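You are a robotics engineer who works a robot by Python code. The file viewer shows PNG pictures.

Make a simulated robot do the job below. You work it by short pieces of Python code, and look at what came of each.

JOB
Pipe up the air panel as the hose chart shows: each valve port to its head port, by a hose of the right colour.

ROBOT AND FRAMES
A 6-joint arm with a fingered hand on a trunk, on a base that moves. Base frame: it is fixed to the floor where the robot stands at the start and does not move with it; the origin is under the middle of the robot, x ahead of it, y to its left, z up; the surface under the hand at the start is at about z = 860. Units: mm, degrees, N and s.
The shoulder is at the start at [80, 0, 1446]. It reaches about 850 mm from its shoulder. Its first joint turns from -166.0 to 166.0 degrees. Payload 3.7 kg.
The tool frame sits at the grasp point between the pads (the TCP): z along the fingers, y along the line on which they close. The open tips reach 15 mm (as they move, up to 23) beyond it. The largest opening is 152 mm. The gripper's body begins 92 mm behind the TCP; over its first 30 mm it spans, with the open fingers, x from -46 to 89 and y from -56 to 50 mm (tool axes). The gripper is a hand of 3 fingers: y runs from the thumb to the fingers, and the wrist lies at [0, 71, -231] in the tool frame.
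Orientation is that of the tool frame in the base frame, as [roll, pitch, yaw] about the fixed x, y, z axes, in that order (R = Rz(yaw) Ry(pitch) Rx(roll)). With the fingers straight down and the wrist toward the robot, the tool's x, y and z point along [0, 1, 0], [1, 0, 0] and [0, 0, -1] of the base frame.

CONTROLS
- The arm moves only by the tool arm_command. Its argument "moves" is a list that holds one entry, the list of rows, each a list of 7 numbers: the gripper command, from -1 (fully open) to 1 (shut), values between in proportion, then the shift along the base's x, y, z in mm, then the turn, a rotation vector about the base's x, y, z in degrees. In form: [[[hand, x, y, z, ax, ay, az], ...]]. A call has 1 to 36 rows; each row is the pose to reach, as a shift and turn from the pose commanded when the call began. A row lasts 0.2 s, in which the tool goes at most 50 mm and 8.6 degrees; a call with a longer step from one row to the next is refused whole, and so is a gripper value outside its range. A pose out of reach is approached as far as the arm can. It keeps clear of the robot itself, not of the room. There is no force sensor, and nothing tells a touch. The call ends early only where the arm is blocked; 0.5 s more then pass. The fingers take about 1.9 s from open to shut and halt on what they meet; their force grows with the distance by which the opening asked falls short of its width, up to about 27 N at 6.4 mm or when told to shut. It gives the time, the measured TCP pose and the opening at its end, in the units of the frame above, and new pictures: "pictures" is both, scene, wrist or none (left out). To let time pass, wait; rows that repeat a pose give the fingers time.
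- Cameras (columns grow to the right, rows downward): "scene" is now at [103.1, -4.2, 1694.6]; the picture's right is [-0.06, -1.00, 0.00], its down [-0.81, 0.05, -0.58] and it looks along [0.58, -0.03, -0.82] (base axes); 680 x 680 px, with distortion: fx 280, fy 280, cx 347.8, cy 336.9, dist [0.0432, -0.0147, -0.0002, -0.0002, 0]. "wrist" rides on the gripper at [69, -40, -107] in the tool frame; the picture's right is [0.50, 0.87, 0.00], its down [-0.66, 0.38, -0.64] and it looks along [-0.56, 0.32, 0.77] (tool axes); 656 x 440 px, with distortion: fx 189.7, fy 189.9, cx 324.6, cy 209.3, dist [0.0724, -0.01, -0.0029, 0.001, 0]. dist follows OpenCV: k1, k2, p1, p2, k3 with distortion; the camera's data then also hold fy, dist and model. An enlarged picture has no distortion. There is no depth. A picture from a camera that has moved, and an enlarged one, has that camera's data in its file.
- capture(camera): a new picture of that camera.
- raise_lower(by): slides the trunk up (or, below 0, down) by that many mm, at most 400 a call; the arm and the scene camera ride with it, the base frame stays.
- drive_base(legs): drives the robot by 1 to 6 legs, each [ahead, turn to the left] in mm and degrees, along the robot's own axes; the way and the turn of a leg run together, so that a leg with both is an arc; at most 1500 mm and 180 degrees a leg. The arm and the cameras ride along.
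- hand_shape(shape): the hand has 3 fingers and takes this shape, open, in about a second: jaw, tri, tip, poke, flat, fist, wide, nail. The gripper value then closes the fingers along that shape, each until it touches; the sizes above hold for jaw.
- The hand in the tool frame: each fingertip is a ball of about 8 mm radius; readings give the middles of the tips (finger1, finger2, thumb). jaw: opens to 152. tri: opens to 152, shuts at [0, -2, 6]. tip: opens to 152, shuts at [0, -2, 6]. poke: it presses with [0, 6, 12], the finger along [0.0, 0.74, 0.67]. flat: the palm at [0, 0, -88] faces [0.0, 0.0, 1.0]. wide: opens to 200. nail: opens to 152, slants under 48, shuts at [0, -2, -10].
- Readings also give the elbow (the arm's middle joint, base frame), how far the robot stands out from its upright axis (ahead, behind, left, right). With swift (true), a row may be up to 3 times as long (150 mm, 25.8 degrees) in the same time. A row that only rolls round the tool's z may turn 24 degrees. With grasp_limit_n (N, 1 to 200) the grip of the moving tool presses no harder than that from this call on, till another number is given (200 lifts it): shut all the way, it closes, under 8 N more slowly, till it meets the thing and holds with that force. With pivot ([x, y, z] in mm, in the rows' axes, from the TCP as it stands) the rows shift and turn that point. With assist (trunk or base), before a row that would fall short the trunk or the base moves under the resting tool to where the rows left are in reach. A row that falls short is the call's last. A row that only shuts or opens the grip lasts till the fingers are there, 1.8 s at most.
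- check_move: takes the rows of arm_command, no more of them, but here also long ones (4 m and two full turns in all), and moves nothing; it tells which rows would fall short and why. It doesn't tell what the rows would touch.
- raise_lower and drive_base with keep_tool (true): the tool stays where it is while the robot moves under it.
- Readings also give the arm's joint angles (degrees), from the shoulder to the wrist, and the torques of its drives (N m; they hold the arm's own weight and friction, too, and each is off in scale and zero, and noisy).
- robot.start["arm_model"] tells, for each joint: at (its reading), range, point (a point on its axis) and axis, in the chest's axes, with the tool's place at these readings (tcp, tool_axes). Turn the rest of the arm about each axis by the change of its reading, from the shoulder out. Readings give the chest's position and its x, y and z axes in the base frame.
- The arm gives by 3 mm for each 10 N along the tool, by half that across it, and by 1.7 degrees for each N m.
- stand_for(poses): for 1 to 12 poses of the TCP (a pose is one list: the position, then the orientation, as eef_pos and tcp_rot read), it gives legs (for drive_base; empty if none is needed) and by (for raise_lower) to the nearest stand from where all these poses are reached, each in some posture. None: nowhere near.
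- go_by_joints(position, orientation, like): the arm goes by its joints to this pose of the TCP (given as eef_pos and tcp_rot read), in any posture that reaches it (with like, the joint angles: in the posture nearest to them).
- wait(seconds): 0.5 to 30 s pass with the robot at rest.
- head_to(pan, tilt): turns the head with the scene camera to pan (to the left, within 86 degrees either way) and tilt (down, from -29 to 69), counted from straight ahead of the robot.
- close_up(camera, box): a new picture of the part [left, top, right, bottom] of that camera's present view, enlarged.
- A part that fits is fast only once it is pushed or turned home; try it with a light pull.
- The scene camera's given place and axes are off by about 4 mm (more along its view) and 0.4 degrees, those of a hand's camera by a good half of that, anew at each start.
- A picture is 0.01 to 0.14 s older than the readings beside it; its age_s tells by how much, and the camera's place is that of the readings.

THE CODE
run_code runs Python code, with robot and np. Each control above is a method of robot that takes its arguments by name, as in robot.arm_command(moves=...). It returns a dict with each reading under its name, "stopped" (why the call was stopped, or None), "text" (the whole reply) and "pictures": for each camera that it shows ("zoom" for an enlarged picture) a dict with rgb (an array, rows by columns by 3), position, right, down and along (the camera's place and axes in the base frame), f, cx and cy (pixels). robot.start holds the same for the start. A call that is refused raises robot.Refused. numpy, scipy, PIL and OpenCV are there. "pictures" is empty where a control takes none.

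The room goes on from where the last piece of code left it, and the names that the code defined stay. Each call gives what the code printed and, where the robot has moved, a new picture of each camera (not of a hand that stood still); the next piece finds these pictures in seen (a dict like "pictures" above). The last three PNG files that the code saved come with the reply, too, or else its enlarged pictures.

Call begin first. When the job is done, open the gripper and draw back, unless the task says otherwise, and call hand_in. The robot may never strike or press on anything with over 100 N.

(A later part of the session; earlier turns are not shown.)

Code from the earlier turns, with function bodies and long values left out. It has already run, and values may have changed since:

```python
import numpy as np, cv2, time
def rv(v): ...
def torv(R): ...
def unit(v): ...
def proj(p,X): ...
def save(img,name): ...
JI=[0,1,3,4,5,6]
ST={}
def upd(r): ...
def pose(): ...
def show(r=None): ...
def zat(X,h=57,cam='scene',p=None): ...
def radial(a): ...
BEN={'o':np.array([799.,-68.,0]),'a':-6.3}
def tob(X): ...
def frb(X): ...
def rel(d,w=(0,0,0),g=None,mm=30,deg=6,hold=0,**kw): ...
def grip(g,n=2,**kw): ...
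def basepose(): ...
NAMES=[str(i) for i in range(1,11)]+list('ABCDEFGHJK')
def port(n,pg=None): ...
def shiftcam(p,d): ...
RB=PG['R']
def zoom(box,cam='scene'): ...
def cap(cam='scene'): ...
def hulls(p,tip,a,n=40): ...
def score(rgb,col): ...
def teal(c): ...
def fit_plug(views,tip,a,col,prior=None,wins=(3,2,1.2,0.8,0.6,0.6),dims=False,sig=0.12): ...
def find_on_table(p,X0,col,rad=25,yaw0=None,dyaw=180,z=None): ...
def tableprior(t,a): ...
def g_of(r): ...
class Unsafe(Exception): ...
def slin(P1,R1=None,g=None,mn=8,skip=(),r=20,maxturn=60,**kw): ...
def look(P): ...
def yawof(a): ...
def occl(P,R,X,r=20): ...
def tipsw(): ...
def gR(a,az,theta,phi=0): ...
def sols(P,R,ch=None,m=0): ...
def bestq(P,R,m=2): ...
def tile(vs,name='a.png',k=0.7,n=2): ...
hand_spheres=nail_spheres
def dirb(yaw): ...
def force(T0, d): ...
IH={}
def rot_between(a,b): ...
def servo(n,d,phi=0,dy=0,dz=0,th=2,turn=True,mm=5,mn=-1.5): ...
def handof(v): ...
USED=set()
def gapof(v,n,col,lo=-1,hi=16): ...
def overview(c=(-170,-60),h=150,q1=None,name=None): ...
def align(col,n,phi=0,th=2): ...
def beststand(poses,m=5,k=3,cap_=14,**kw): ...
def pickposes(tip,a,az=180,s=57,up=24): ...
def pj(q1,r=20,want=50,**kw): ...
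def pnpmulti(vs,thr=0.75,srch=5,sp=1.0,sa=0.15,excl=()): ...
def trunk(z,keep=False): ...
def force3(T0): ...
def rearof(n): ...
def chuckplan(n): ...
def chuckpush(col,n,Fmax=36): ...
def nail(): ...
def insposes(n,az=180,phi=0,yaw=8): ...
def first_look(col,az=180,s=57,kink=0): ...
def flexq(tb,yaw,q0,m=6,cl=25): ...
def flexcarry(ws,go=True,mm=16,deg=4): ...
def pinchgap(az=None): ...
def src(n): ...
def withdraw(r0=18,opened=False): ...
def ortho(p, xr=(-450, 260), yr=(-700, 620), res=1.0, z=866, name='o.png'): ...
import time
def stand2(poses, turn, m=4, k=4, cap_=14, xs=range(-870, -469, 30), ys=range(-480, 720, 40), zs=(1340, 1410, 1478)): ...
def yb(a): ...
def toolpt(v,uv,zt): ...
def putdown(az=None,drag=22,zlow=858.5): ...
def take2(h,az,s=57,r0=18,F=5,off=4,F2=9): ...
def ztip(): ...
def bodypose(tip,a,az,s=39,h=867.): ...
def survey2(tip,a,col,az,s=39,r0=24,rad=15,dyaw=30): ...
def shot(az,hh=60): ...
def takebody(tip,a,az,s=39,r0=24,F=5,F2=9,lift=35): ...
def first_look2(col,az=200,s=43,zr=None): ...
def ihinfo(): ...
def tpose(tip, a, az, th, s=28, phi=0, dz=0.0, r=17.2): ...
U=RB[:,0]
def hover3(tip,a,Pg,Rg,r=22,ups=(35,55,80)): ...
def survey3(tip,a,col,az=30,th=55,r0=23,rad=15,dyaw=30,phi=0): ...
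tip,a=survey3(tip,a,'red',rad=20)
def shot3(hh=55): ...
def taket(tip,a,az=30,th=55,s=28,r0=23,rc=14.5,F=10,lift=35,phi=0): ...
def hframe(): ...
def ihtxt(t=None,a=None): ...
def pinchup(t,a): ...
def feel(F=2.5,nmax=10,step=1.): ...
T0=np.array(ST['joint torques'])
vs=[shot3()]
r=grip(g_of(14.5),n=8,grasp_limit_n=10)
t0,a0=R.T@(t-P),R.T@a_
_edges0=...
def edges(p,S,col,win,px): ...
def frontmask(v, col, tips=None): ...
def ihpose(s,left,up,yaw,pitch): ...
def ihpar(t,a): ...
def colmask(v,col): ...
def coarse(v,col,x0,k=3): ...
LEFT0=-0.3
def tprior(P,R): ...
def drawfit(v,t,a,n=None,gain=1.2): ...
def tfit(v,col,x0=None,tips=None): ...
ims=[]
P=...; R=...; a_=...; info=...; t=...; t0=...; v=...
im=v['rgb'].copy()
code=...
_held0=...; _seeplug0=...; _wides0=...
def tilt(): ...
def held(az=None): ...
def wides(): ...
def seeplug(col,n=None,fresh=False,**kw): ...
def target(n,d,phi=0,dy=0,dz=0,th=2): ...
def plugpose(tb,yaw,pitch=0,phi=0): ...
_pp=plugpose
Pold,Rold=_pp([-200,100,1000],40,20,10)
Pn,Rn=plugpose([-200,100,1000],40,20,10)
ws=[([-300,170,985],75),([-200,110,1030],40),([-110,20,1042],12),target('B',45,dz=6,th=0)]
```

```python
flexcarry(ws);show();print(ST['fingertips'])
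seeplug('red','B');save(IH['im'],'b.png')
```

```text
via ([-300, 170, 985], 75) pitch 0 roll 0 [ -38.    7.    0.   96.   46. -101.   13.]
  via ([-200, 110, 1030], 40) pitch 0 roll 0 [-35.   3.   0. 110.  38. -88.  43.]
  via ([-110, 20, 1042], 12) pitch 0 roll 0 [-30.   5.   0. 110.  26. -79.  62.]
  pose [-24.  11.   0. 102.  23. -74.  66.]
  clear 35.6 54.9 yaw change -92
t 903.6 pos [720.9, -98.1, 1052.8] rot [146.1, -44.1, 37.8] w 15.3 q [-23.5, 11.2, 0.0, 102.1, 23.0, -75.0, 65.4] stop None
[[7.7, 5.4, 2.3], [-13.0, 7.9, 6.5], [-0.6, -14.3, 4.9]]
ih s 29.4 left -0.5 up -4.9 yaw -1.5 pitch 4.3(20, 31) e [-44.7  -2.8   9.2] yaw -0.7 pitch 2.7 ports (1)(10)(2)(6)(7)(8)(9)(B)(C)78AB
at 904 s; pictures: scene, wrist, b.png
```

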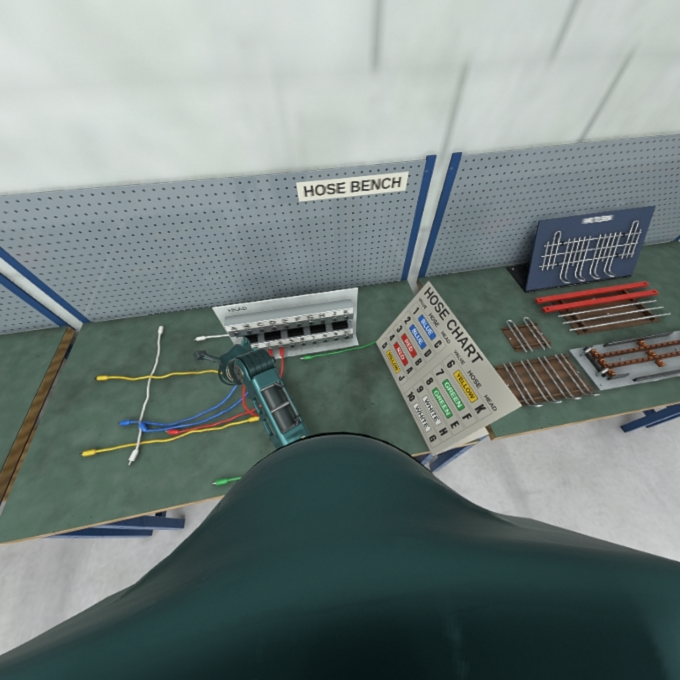

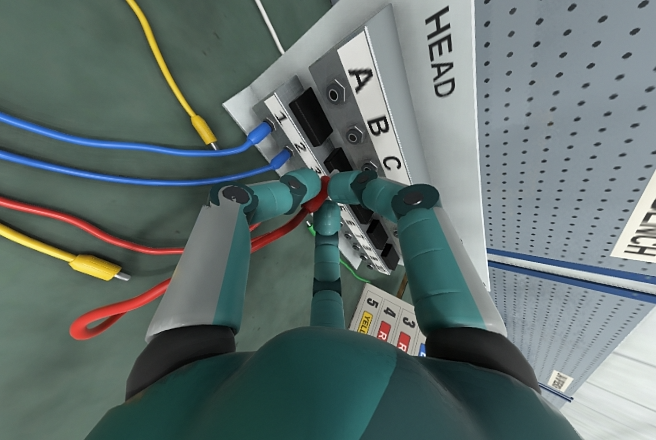

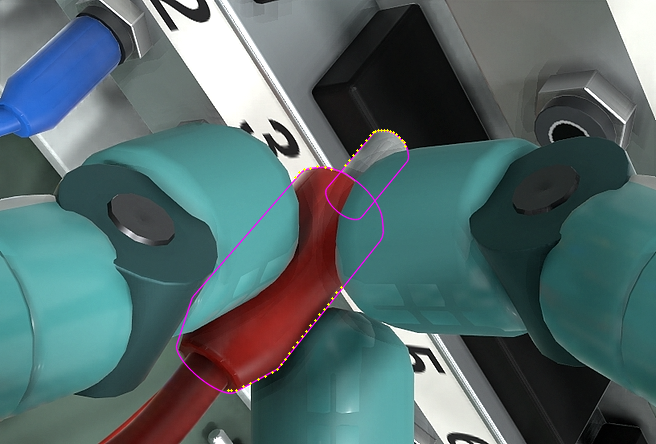

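```python
ims=align('red','B',0,th=1);seeplug('red','B');ims.append(IH['im']);tile(ims,k=.8);print(ST['fingertips'])
```

```text
ih s 29.3 left -0.5 up -4.8 yaw -1.4 pitch 4.4(19, 32) e [-44.8  -2.8   9.3] yaw -0.6 pitch 2.9 ports (1)(10)(2)(6)(7)(8)(9)(B)(C)78AB
ih s 29.4 left -0.4 up -4.7 yaw -1.9 pitch 3.1(20, 28) e [-20.6   0.4   0.7] yaw -0.8 pitch -0.1 ports (1)(10)(2)(6)(7)(8)(9)(B)ABDEF
ih s 29.1 left -0.3 up -4.5 yaw -1.9 pitch 2.8(19, 26) e [-11.3  -0.   -0.4] yaw 0.1 pitch 0.5 ports (1)(10)(6)(7)(8)(9)(B)ABDEFG
ih s 29.5 left -0.5 up -4.8 yaw -2.0 pitch 2.2(19, 34) e [-6.4  0.  -0.4] yaw -0.1 pitch -0.2 ports (1)(10)(7)(8)(9)(B)ABDEFG
at [-2.9 -0.2  0.1] ['(1)', '(7)', '(8)', '(9)', '(B)', 'A', 'D', 'E', 'F', 'G']
ih s 29.4 left -0.4 up -4.6 yaw -2.1 pitch 2.0(19, 34) e [-2.8 -0.4 -0.4] yaw -0.2 pitch -0.4 ports (1)(7)(8)(9)(B)ADEFG
[[7.7, 5.4, 2.3], [-13.0, 7.9, 6.5], [-0.6, -14.3, 4.9]]
at 909 s; pictures: scene, wrist, a.png
```

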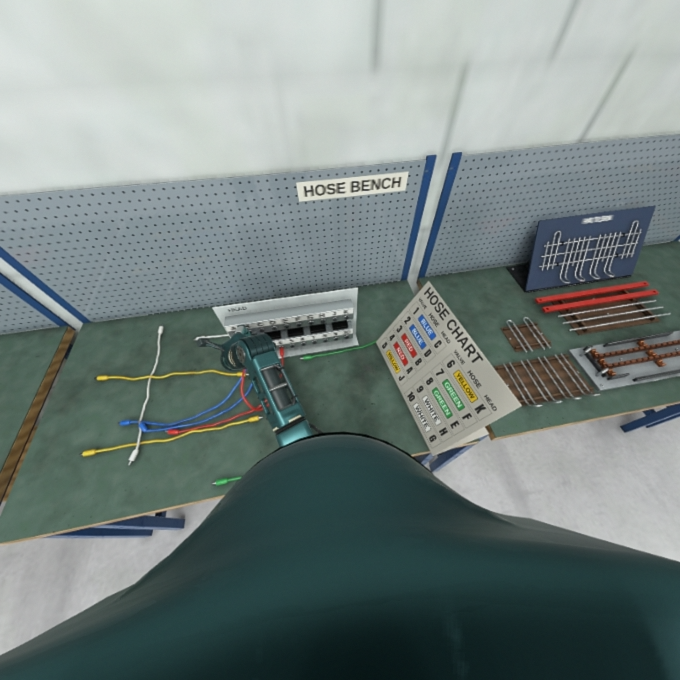

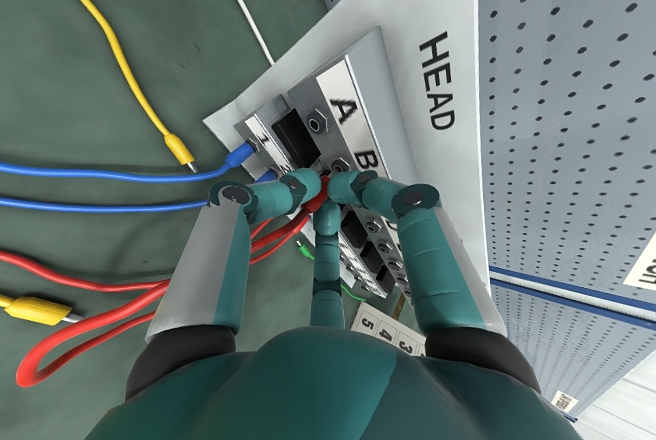

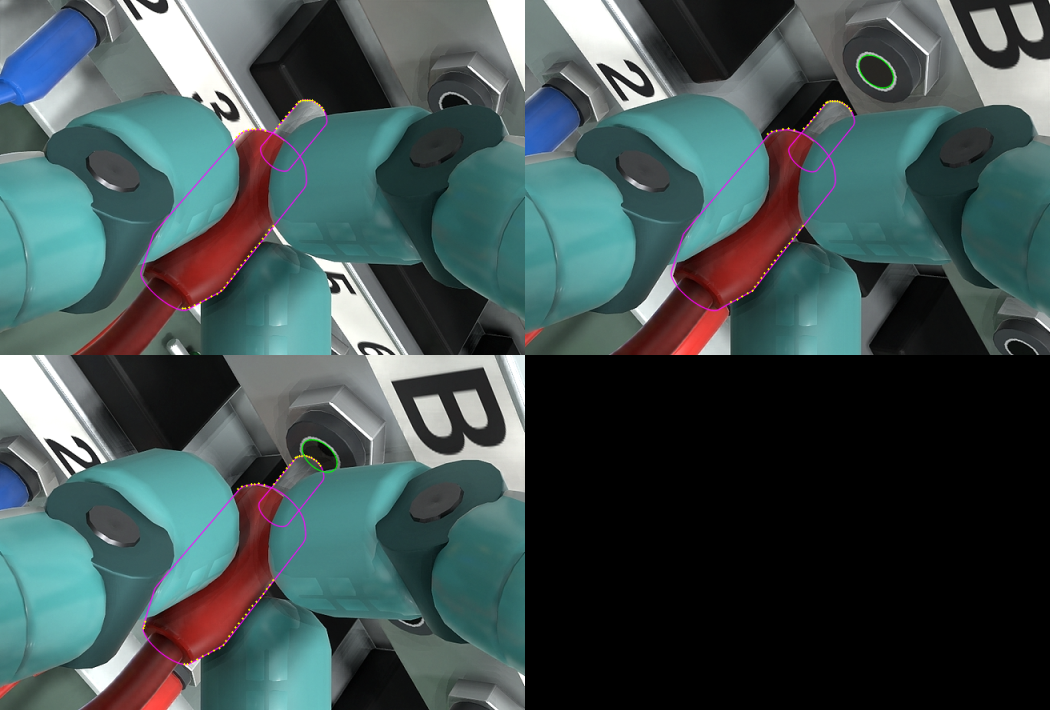

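```python
code='''
def gapvis(v,n,col):
    U=RB[:,0];X=port(n);c=v['position']-X;c=unit(c-U*(c@U));e=np.cross(U,c);g=gapof(v,n,col);out=[];H,W=v['front'].shape
    for an,gi in zip(np.radians(np.linspace(-40,40,9)),g):
        d=np.cos(an)*c+np.sin(an)*e;u=np.round(proj(v,np.array([X-(gi+k)*U+6.4*d for k in (-.6,.6,2)]))).astype(int)
        if (u>=0).all() and (u[:,0]<W).all() and (u[:,1]<H).all() and not v['front'][u[:,1],u[:,0]].any() and colmask(v,col)[u[2,1],u[2,0]]>.3: out.append(gi)
    return np.array(out)
def seein(col,n):
    w=cap('wrist');P,R=handof(w);v=zat(P+R@(IH['t']-16*IH['a']),56,'wrist',w)
    d,names=pnpmulti([v]+wides(),excl=USED|{n});v=shiftcam(v,d);Pc,Rc=handof(v);frontmask(v,col);g=gapvis(v,n,col)
    t,a=Pc+Rc@IH['t'],Rc@IH['a'];fr=v['front'].copy();M=np.zeros(fr.shape,np.uint8)
    H=hulls(v,t+3*a,a)[0];cv2.fillConvexPoly(M,H.astype(np.int32),1);M=cv2.dilate(M,np.ones((9,9),np.uint8));M[colmask(v,col)>.3]=0;v['front']=fr|(M>0)
    x0=ihpar(IH['t'],IH['a']);pr0=tprior(Pc,Rc)
    def pr(t,a): x=ihpar(Rc.T@(t-Pc),Rc.T@a);return np.r_[pr0(t,a),(x[3]-x0[3])/1.5]
    t,a,info=fit_plug([v],t,a,col,prior=pr,wins=(1.5,1,.8,.6));v['front']=fr
    if info[0][1]>17: IH['t'],IH['a']=Rc.T@(t-Pc),Rc.T@a
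    t,a=Pc+Rc@IH['t'],Rc@IH['a'];e=RB.T@(t-port(n));ab=RB.T@a;F=force3(IH['T0'])
    IH.update(Pc=Pc,Rc=Rc,v=v,e=e,F=F,gap=float(np.median(g)) if len(g) else 11.7-e[0],ab=ab,im=drawfit(v,t,a,n))
    print(f"  {ihtxt()} n{info[0][1]} e {e.round(1)} ypr {np.degrees(np.arctan2(ab[1],ab[0])):.1f} {np.degrees(np.arcsin(ab[2])):.1f} gap {g.round(1)} F {F.round(1)} cam {len(names)}")
    return IH['gap']
'''
open('lib47.py','w').write(code);exec(code)
IH['T0']=np.array(ST['joint torques']);ims=[]
for d in (0.5,-1.5,-3.5):
    servo('B',d,turn=False,mm=1.5,dz=0);seein('red','B');ims.append(IH['im'])
    if IH['F'][0]<-4: break
tile(ims,k=.8)
```

```text
s 29.5 left -0.5 up -4.7 yaw -2.1 pitch 1.2 n33 e [-0.3  0.3 -1.4] ypr -0.1 -1.2 gap [12.3 12.4 12.6] F [-0.9 -0.2  0.7] cam 9
  s 29.4 left -0.4 up -4.7 yaw -2.0 pitch 1.8 n33 e [1.1 0.3 0.4] ypr -0.0 -0.6 gap [10.5 10.4 10.5 10.5] F [-0.2  0.   0. ] cam 9
  s 28.7 left 0.1 up -5.6 yaw -1.3 pitch 4.8 n31 e [ 1.9 -0.1  0. ] ypr 0.7 2.4 gap [10.6 10.6 10.7 10.8] F [-2.9 -0.6  1.6] cam 11
at 913 s; pictures: scene, wrist, a.png
```

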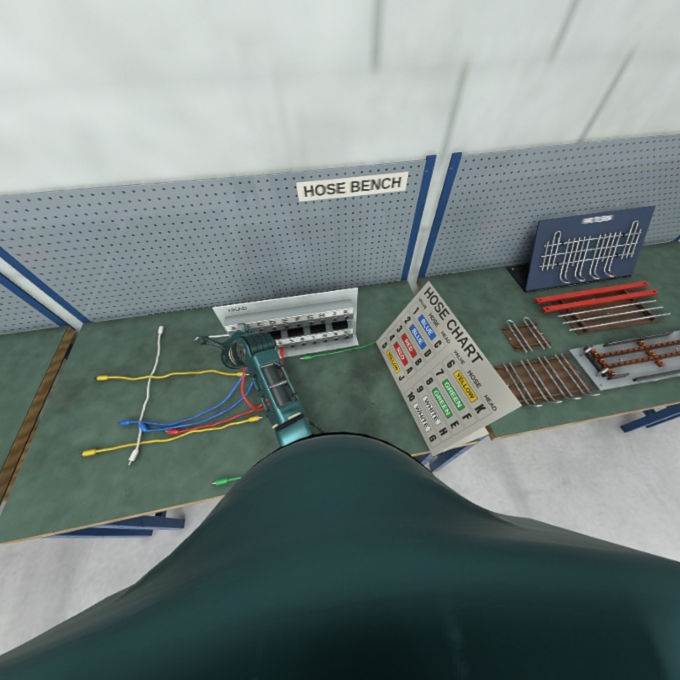

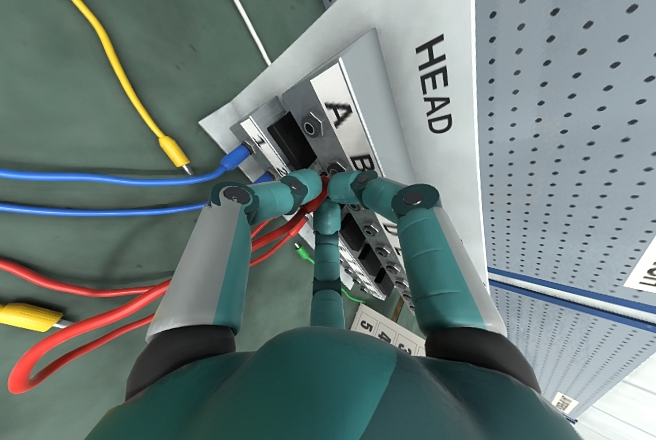

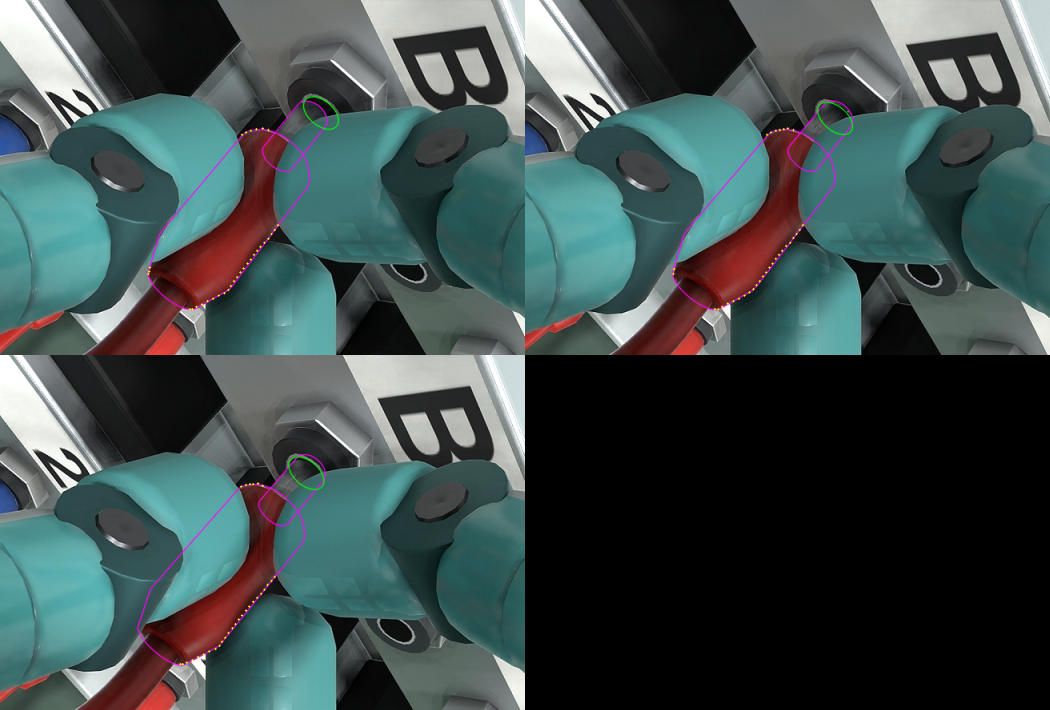

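```python
ims=[]
rel(RB@[0.5,0,1.5],hold=2);seein('red','B');ims.append(IH['im'])
rel(RB@[1.5,0,0],hold=2);seein('red','B');ims.append(IH['im'])
z=zat(port('B'),22,'wrist');ims.append(np.clip(z['rgb']*1.6,0,255).astype(np.uint8))
tile(ims,k=.8)
```

```text
s 27.8 left 0.6 up -7.1 yaw -2.2 pitch 3.6 n21 e [ 2.  -0.  -0.4] ypr -0.2 1.2 gap [10.4 10.4 10.6 10.6 10.5] F [-1.7 -0.2  0.7] cam 11
  s 27.8 left 0.6 up -7.1 yaw -2.2 pitch 3.6 n6 e [ 4.3  0.7 -0.4] ypr -0.2 1.2 gap [10.6 11.2 11.7 12.3 12.9 13.6 14.3] F [-0.7 -0.3  1.1] cam 12
at 916 s; pictures: scene, wrist, a.png
```

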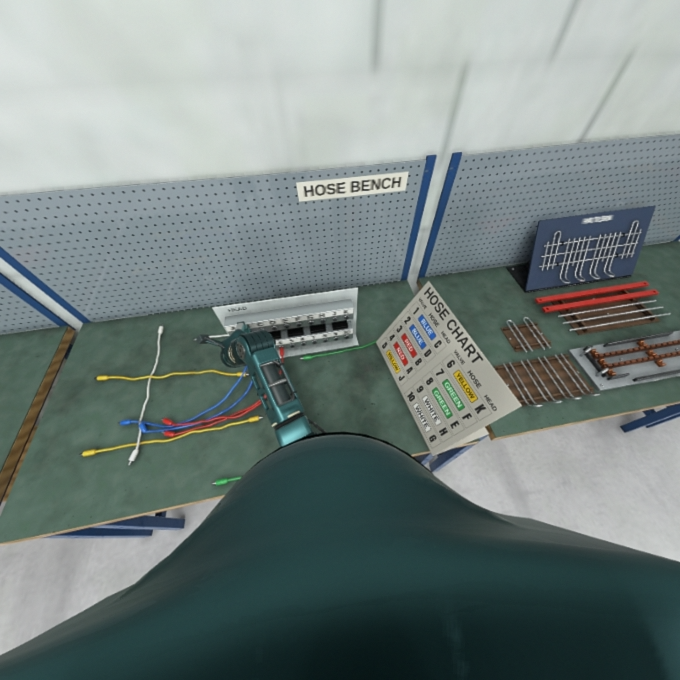

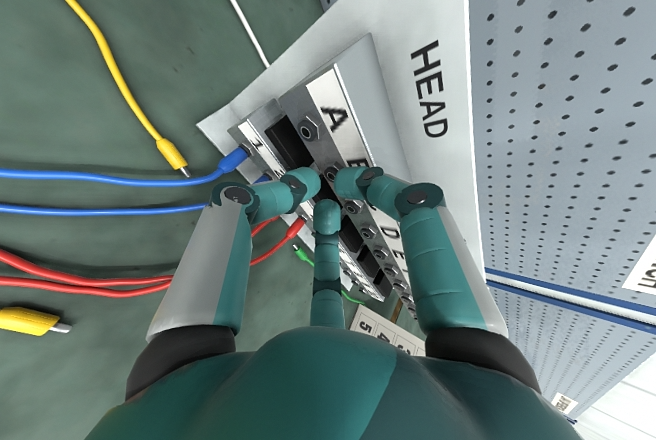

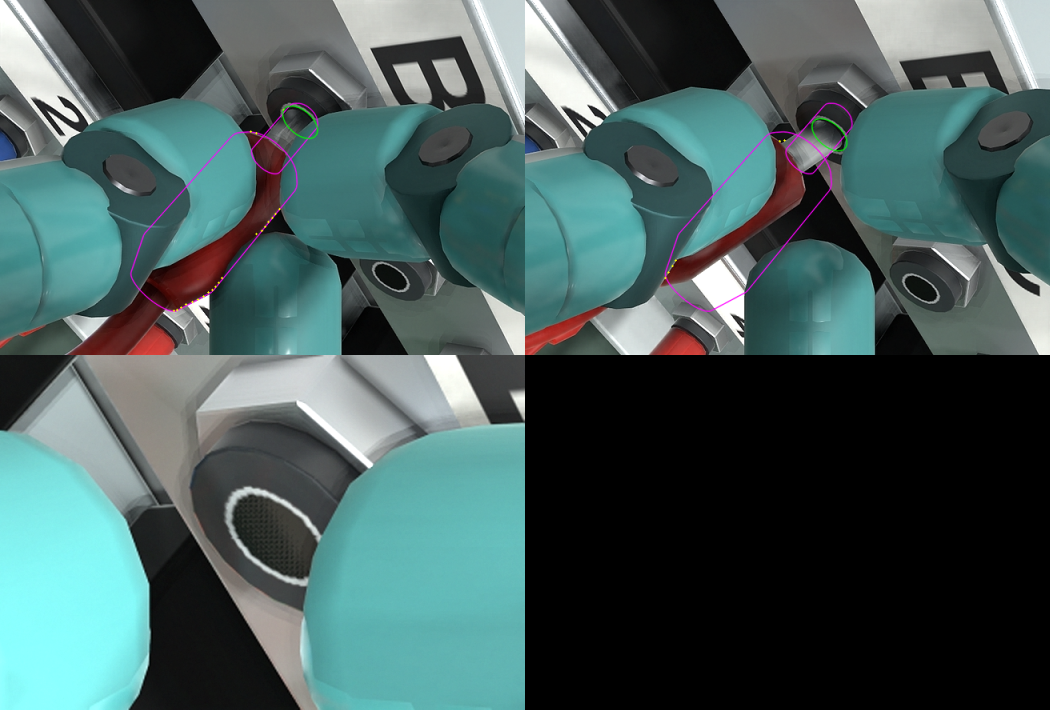

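```python
MISH=['red head-end plug slipped from the fingers at port B and fell about 17 cm onto the bench']
P,R=pose();slin(P-70*U+[0,0,50],R,mn=0,r=14,g=g_of(23))
v=overview((-200,200),110)
_=ortho(v,(-420,80),(-200,560),0.8)
```

```text
at 922 s; pictures: scene, wrist, o.png
```

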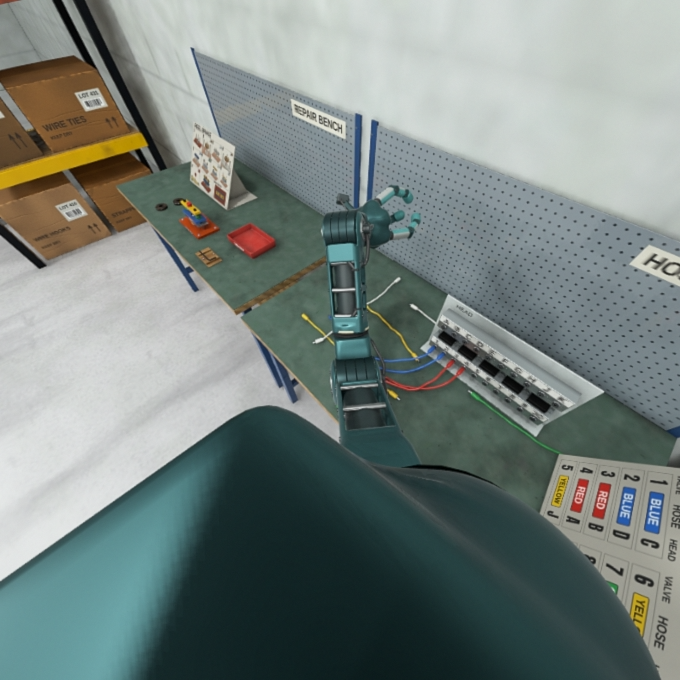

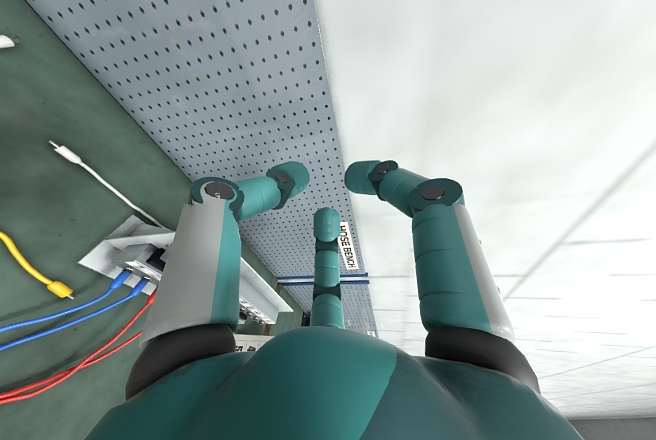

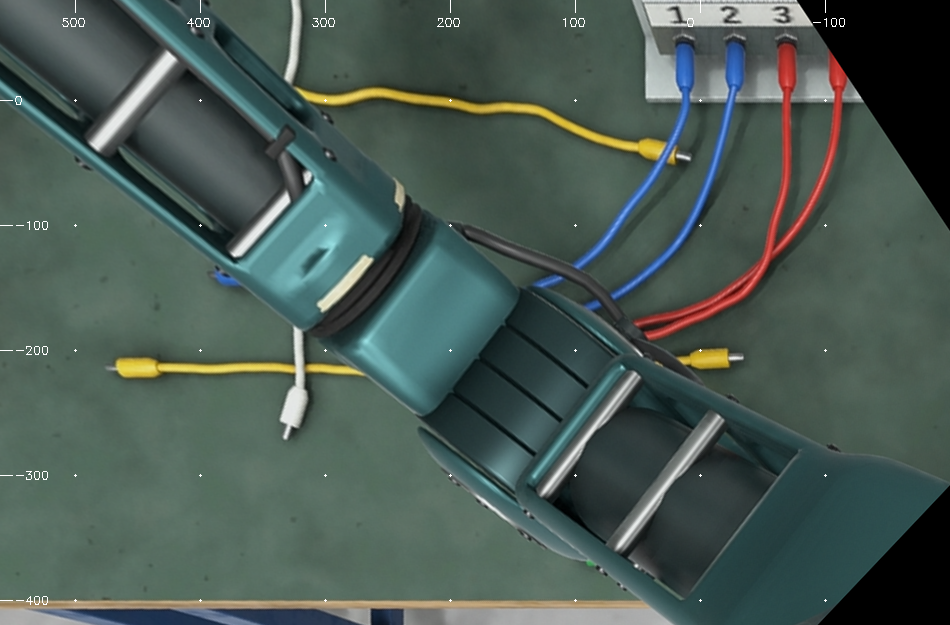

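```python
q=np.array(ST['joint angles']);q[0]=10;pj(q,r=23)
p=look(frb([-150,200,870]));v=zat(frb([-190,220,870]),75,p=p)
_=ortho(v,(-330,40),(-120,480),0.6)
```

```text
at 928 s; pictures: scene, wrist, o.png
```

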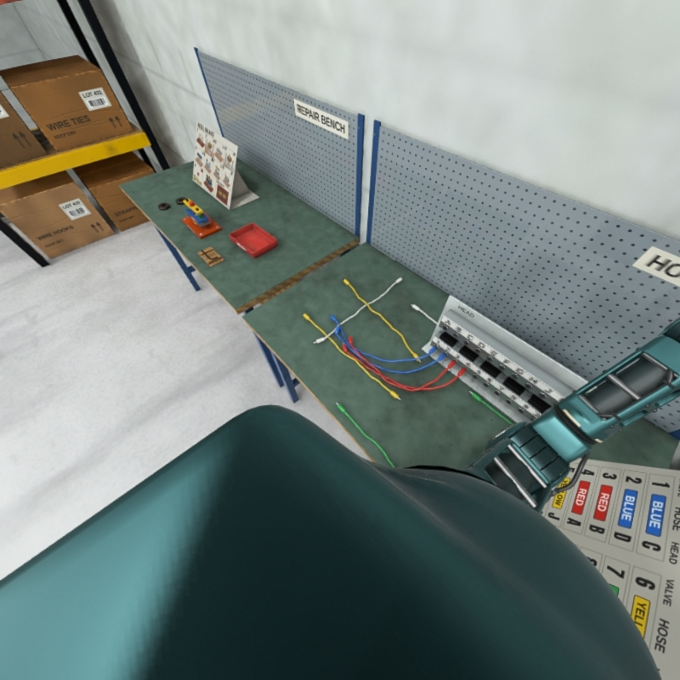

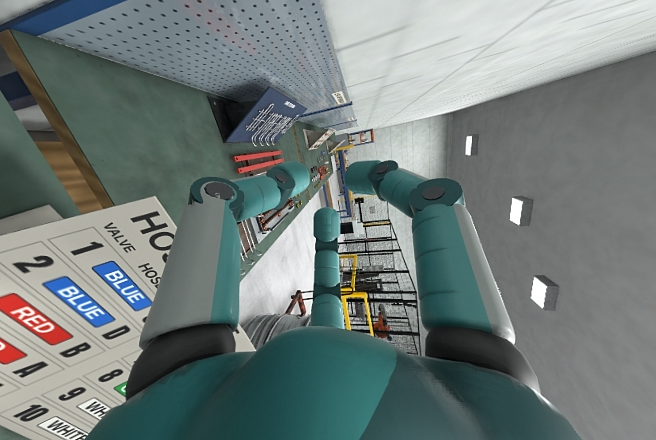

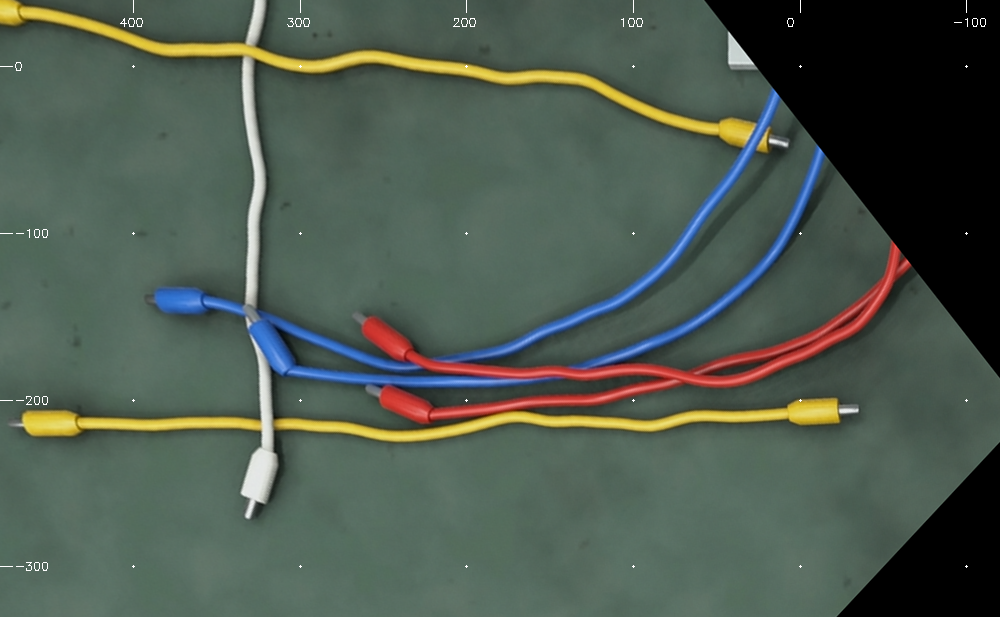

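```python
tip,a=frb([-146,265,867]),dirb(50)
Pg,Rg=tpose(tip,a,30,55);print([q.round() for q in sols(Pg,Rg)])
Ph=hover3(tip,a,Pg,Rg,22,ups=(45,60,80));pj(bestq(Ph,Rg),r=22,g=g_of(20));slin(Ph,Rg,hold=1)
v=zat(tip-24*a,70,'wrist');t0,a0,sc=find_on_table(v,tip-22*a,'red',rad=14,yaw0=yawof(a),dyaw=25)
pr=lambda t,a:np.array([(min(t[2]+4,(t-12*a)[2])-867)/.7])
t,a2,info=fit_plug([v],t0,a0,'red',prior=pr);print(tob(t),yb(a2),np.degrees(np.arcsin(a2[2])),info,sc)
save(drawfit(v,t,a2),'a.png')
```

```text
[]
[[-149.24  265.37  865.07]] 52.93733502215815 -3.67347456561184 [(25, 77, 106)] 0.87
at 936 s; pictures: scene, wrist, a.png
```

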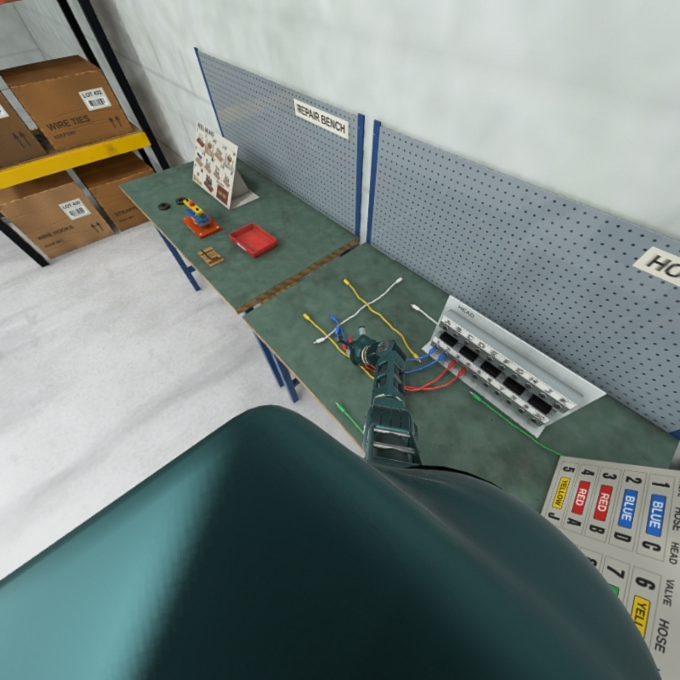

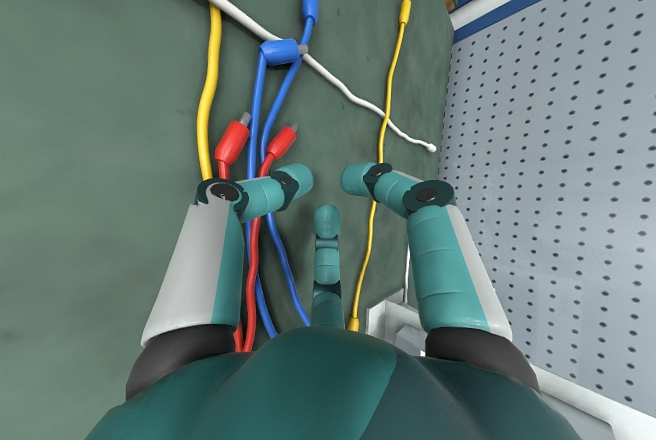

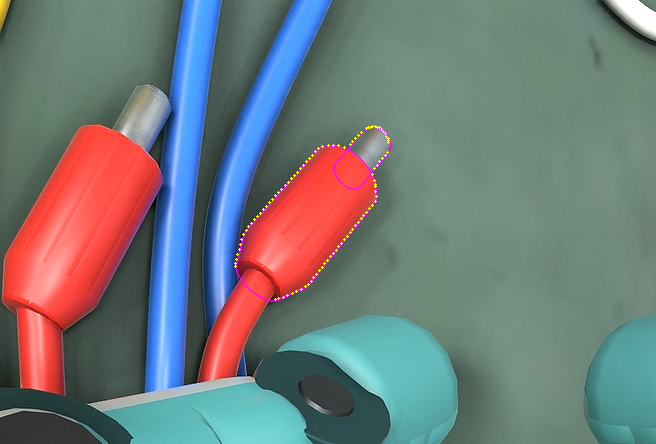

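```python
tip,a=t,a2
code='''
def patch(v,c,half=70,res=.25,z=864.5,marks=(),lines=(),name='o.png'):
    xs=np.arange(c[0]+half,c[0]-half,-res);ys=np.arange(c[1]+half,c[1]-half,-res)
    Xg,Yg=np.meshgrid(xs,ys,indexing='ij');Q=np.stack([Xg.ravel(),Yg.ravel(),np.full(Xg.size,z)],1)
    W=frb([0,0,0])[None,:]+Q@RB.T;u=proj(v,W).reshape(len(xs),len(ys),2).astype(np.float32)
    im=cv2.remap(v['rgb'],u[...,0],u[...,1],cv2.INTER_CUBIC);px=lambda b:(int((ys[0]-b[1])/res),int((xs[0]-b[0])/res))
    for x in range(int(xs[-1]//20+1)*20,int(xs[0]),20):
        cv2.putText(im,str(x),(2,px((x,0))[1]+4),0,.4,(255,255,255),1)
        for y in range(int(ys[-1]//20+1)*20,int(ys[0]),20): cv2.circle(im,px((x,y)),1,(255,255,255),-1);cv2.putText(im,str(y),(px((x,y))[0]-12,12),0,.4,(255,255,255),1)
    for X,r in marks: cv2.circle(im,px(tob(X)[0]),int(r/res),(255,0,255),1,cv2.LINE_AA)
    if name: save(im,name)
    return im
def left(a): return unit(np.cross([0,0,1.],a))
'''
open('lib48.py','w').write(code);exec(code)
J=tip-42*a;J[2]=868
X1=tip-5*a+13*left(a);X15=J+29*dirb(35)+15*left(dirb(35));X2=J+17*dirb(18)+15.5*left(dirb(18))
n25=left(dirb(20))
_=patch(v,(-165,250),70,marks=[(X1,8),(X15,8),(X2,8),(X1-36.4*n25,8),(X2-36.4*n25,8),(J,2)])
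U=RB[:,0];tp=J+42*dirb(18)
ps=[tpose(tp+20*dirb(60),dirb(20),30,50),tpose(tp+[0,0,50],dirb(20),30,50),tpose(port('B')-45*U,U,30,57),tpose(port('B')+25*U,U,30,57),tpose(frb([-290,150,867]),dirb(70),30,57)]
print(beststand(ps,m=4,k=3,xs=range(-770,-469,25),ys=range(-400,300,30),zs=(1340,1410,1478)))
```

```text
[(-645, -220, 1340, 16, 0, [[-51, 30, 66, 19, -58, 71], [-51, 27, 82, 18, -70, 75], [-21, 18, 120, 21, -95, 73], [-17, 27, 104, 23, -90, 68], [-31, 2, 103, 47, -99, 14]]), (-645, -220, 1410, 22, 0, [[-51, 33, 44, 25, -41, 62], [-51, 26, 68, 20, -56, 70], [-21, 11, 112, 21, -81, 68], [-17, 22, 96, 24, -77, 63], [-31, 2, 88, 47, -89, 3]]), (-670, -220, 1340, 15, 0, [[-49, 34, 59, 22, -56, 67], [-48, 30, 77, 19, -69, 72], [-19, 21, 115, 22, -93, 72], [-16, 30, 98, 24, -87, 66], [-29, 5, 99, 48, -100, 12]])]
at 936 s; pictures: o.png
```

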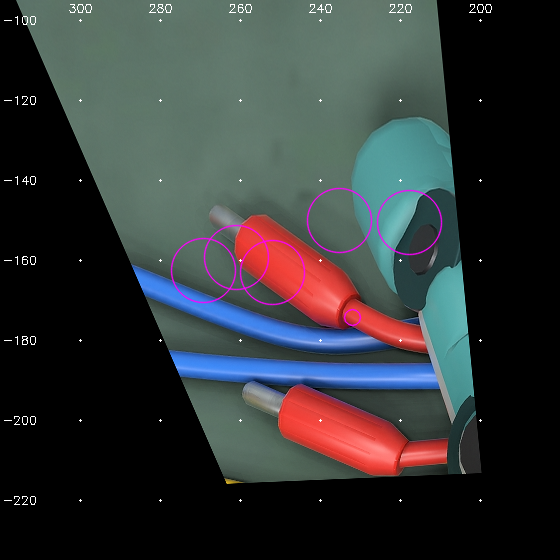

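```python
grip(g_of(21),grasp_limit_n=200);trunk(1400,keep=True)
IH.clear();IH.update(az=30,th=50,mode='tilt',col='red')
Rg=gR(dirb(20),30,50,0);th_t=np.array([0,-21,6.])
def atthumb(xb,yb_,z): return frb([xb,yb_,z])-Rg@th_t
slin(atthumb(-157.5,274,905),Rg,r=21,mm=15,hold=1);vs=[shot3(75)]
slin(atthumb(-157.5,274,872),Rg,r=21,mm=6,mn=1,skip=('table',),hold=1);vs.append(shot3(75));print(tob(tipsw()))
slin(atthumb(-158,261,870.5),Rg,r=21,mm=3,mn=1,skip=('table',),hold=1);vs.append(shot3(75))
slin(atthumb(-159,251,870.5),Rg,r=21,mm=3,mn=1,skip=('table',),hold=1);vs.append(shot3(75));print(tob(tipsw()))
tile(vs,k=.8)
```

```text
[[-129.17  262.08  897.74]
 [-142.22  237.91  872.95]
 [-155.13  272.21  872.33]]
[[-133.07  242.02  896.52]
 [-146.43  217.68  872.07]
 [-158.98  252.11  871.04]]
at 944 s; pictures: scene, wrist, a.png
```

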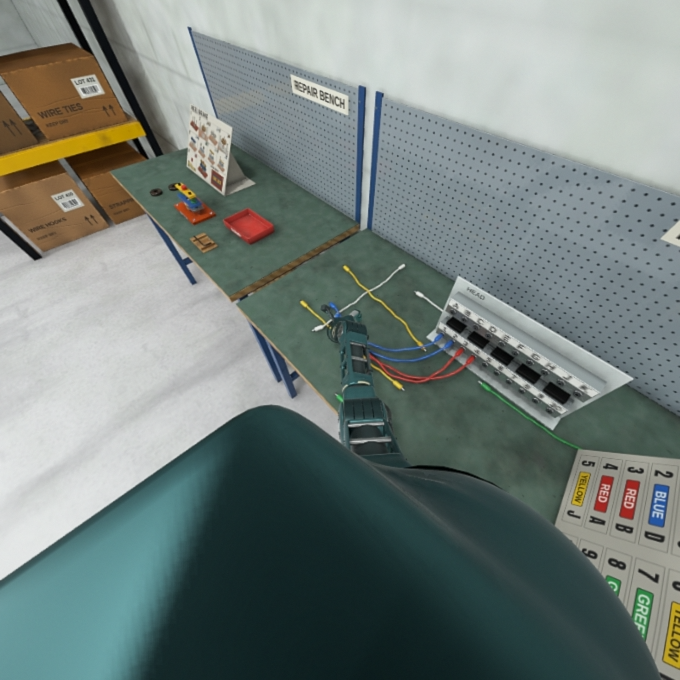

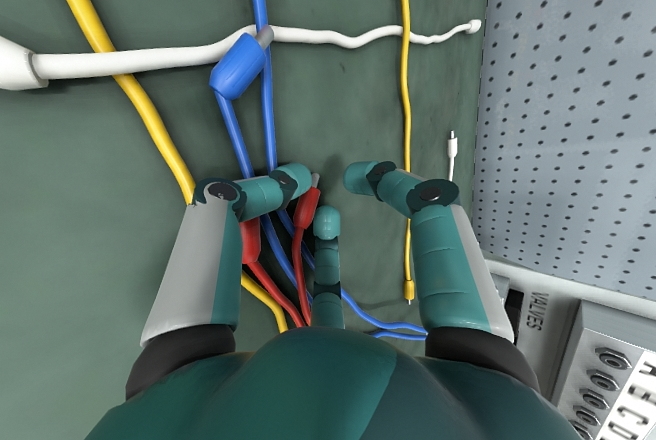

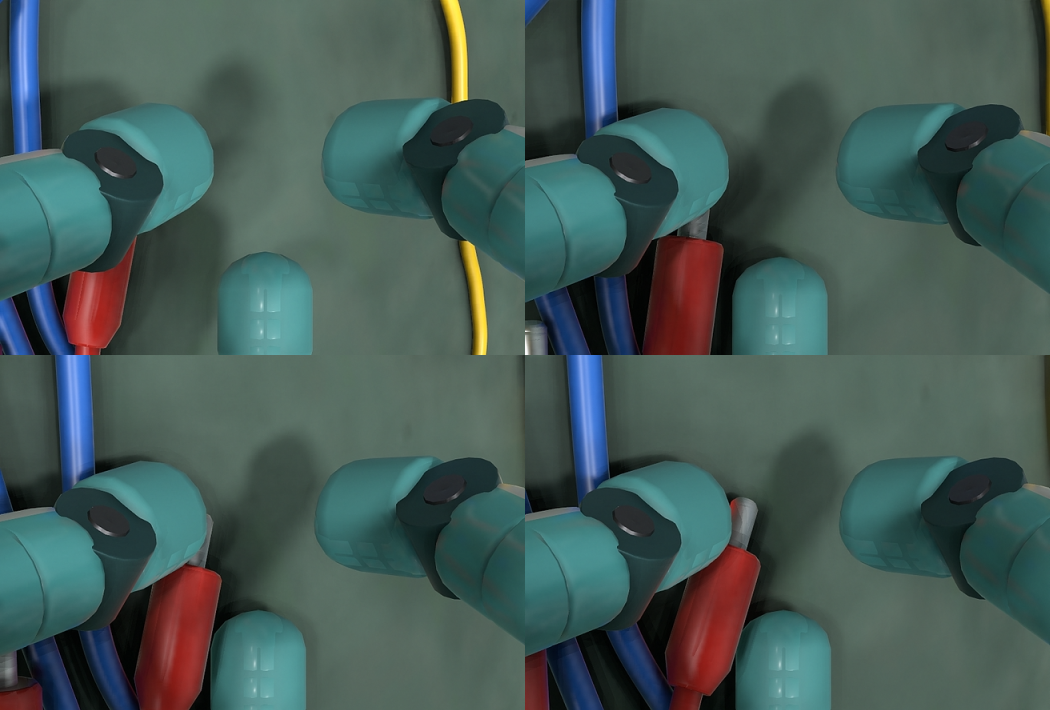

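```python
P,R=pose();v=zat(P+R@[-8,0,0],70,'wrist');frontmask(v,'red')
t0,a0,sc=find_on_table(v,frb([-162,234,867]),'red',rad=14,yaw0=35+BEN['a'],dyaw=25)
t,a2,info=fit_plug([v],t0,a0,'red',prior=pr);print(tob(t),yb(a2),np.degrees(np.arcsin(a2[2])),info,sc);P,R=handof(v)
print(ihtxt(R.T@(t-P),R.T@a2))
save(drawfit(v,t,a2),'a.png')
_=patch(v,(-165,235),55,res=.2,marks=[(x,8) for x in tipsw()[1:]]+[(t-28*a2+s*15.5*left(a2),8) for s in (1,-1)])
```

```text
[[-141.35  247.25  865.84]] 40.11546620455971 -8.123664311648904 [(22, 59, 112)] 0.78
s 14.9 left 3.9 up -7.4 yaw 20.3 pitch -7.8
at 944 s; pictures: a.png, o.png
```

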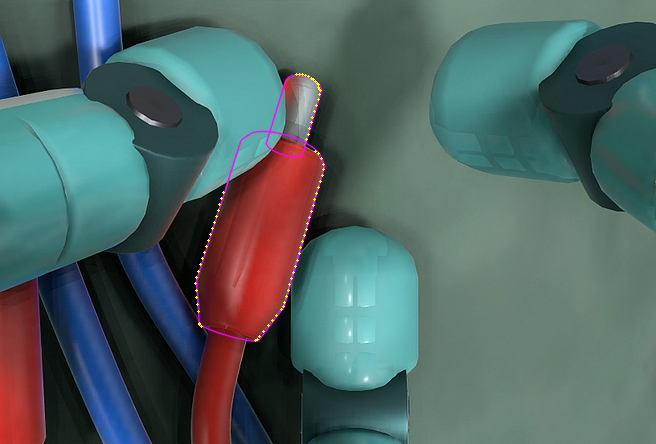

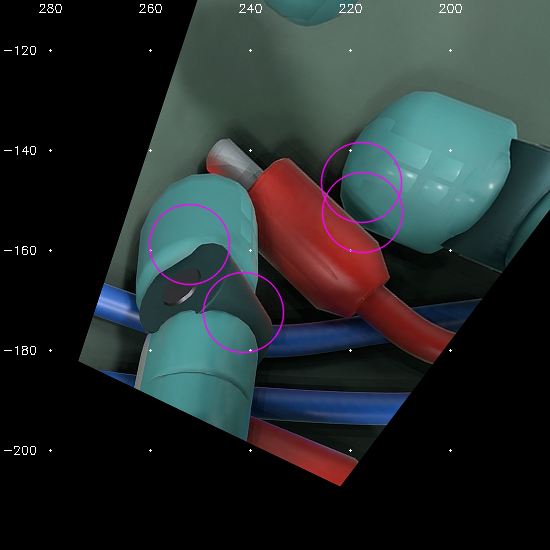

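```python
tip,a=t,unit([a2[0],a2[1],0]);tip[2]=867
Pg,Rg=tpose(tip,a,30,50,s=19,dz=3,r=20);slin(Pg,Rg,r=20,g=g_of(19.5),mm=3,deg=3,mn=1,skip=('table',),hold=2);vs=[shot3(70)]
T0=feel(F=3.5)
r=grip(g_of(14.5),n=6,grasp_limit_n=8);print('shut',r['fingertips'],r['grip_width']);vs.append(shot3(70))
rel([0,0,14],mm=3);rel(RB@[45,-12,0],mm=8,hold=1);vs.append(shot3(70));print(ST['fingertips'],ST['grip_width'])
tile(vs,k=.8)
```

```text
feel [(871.1, 1.3), (870.4, 0.6), (870.1, 3.1), (870.2, 3.0), (870.0, 4.5)]
shut [[5.0, 3.0, 1.1], [-13.4, 8.0, 6.0], [0.2, -13.0, 4.3]] 14.9
[[12.4, 6.4, 5.8], [-13.1, 6.9, 5.9], [-0.3, -14.4, 6.3]] 12.9
at 954 s; pictures: scene, wrist, a.png
```

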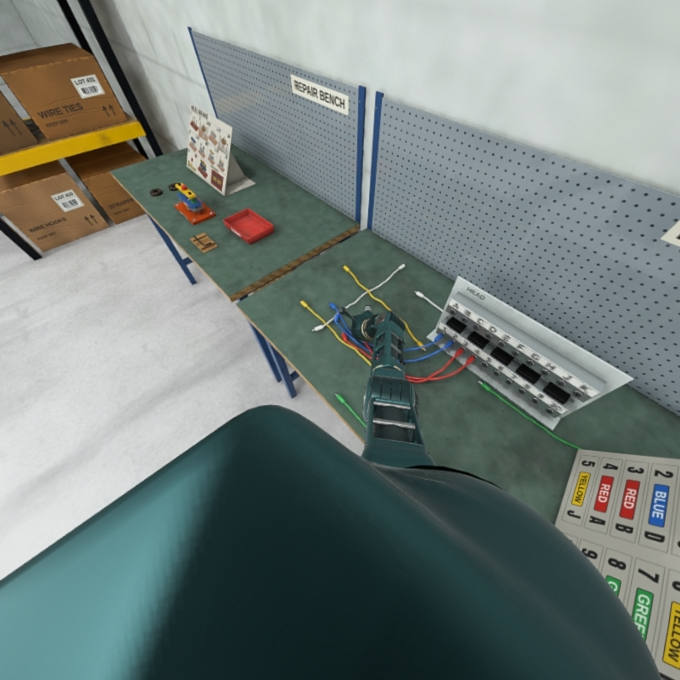

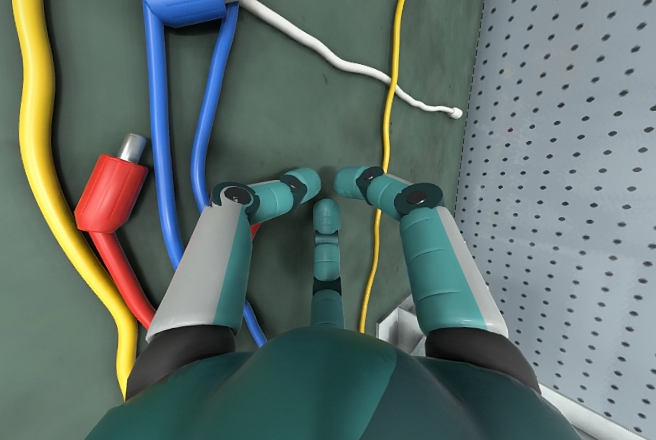

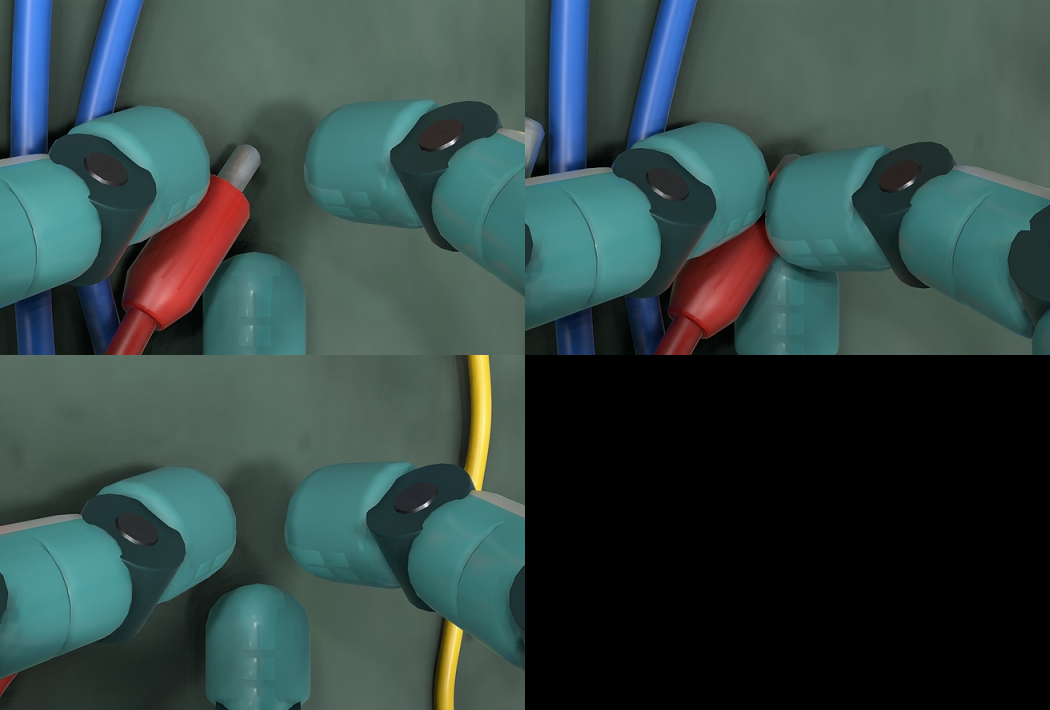

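```python
P,R=pose();slin(P+[0,0,130],R,r=23,g=g_of(23),mm=25)
upd(robot.hand_shape(shape='nail'));grip(g_of(18),n=6,grasp_limit_n=200);IH.clear()
tip,a=frb([-141,247,867]),dirb(40)
for az in (120,180,0,240,300,60):
    ps=pickposes(tip,a,az,s=20)
    print(az,[[q[JI].round().tolist() for q in sols(P,R)] for P,R in ps])
v=zat(frb([-160,230,867]),80,'wrist');save(v['rgb'],'a.png');print(basepose())
```

```text
120 [[], []]
180 [[], []]
0 [[], []]
240 [[], []]
300 [[], []]
60 [[], []]
(np.float64(-645.3589620421664), np.float64(-223.7824758546619), np.float64(-2.6408597918280687))
at 960 s; pictures: scene, wrist, a.png
```

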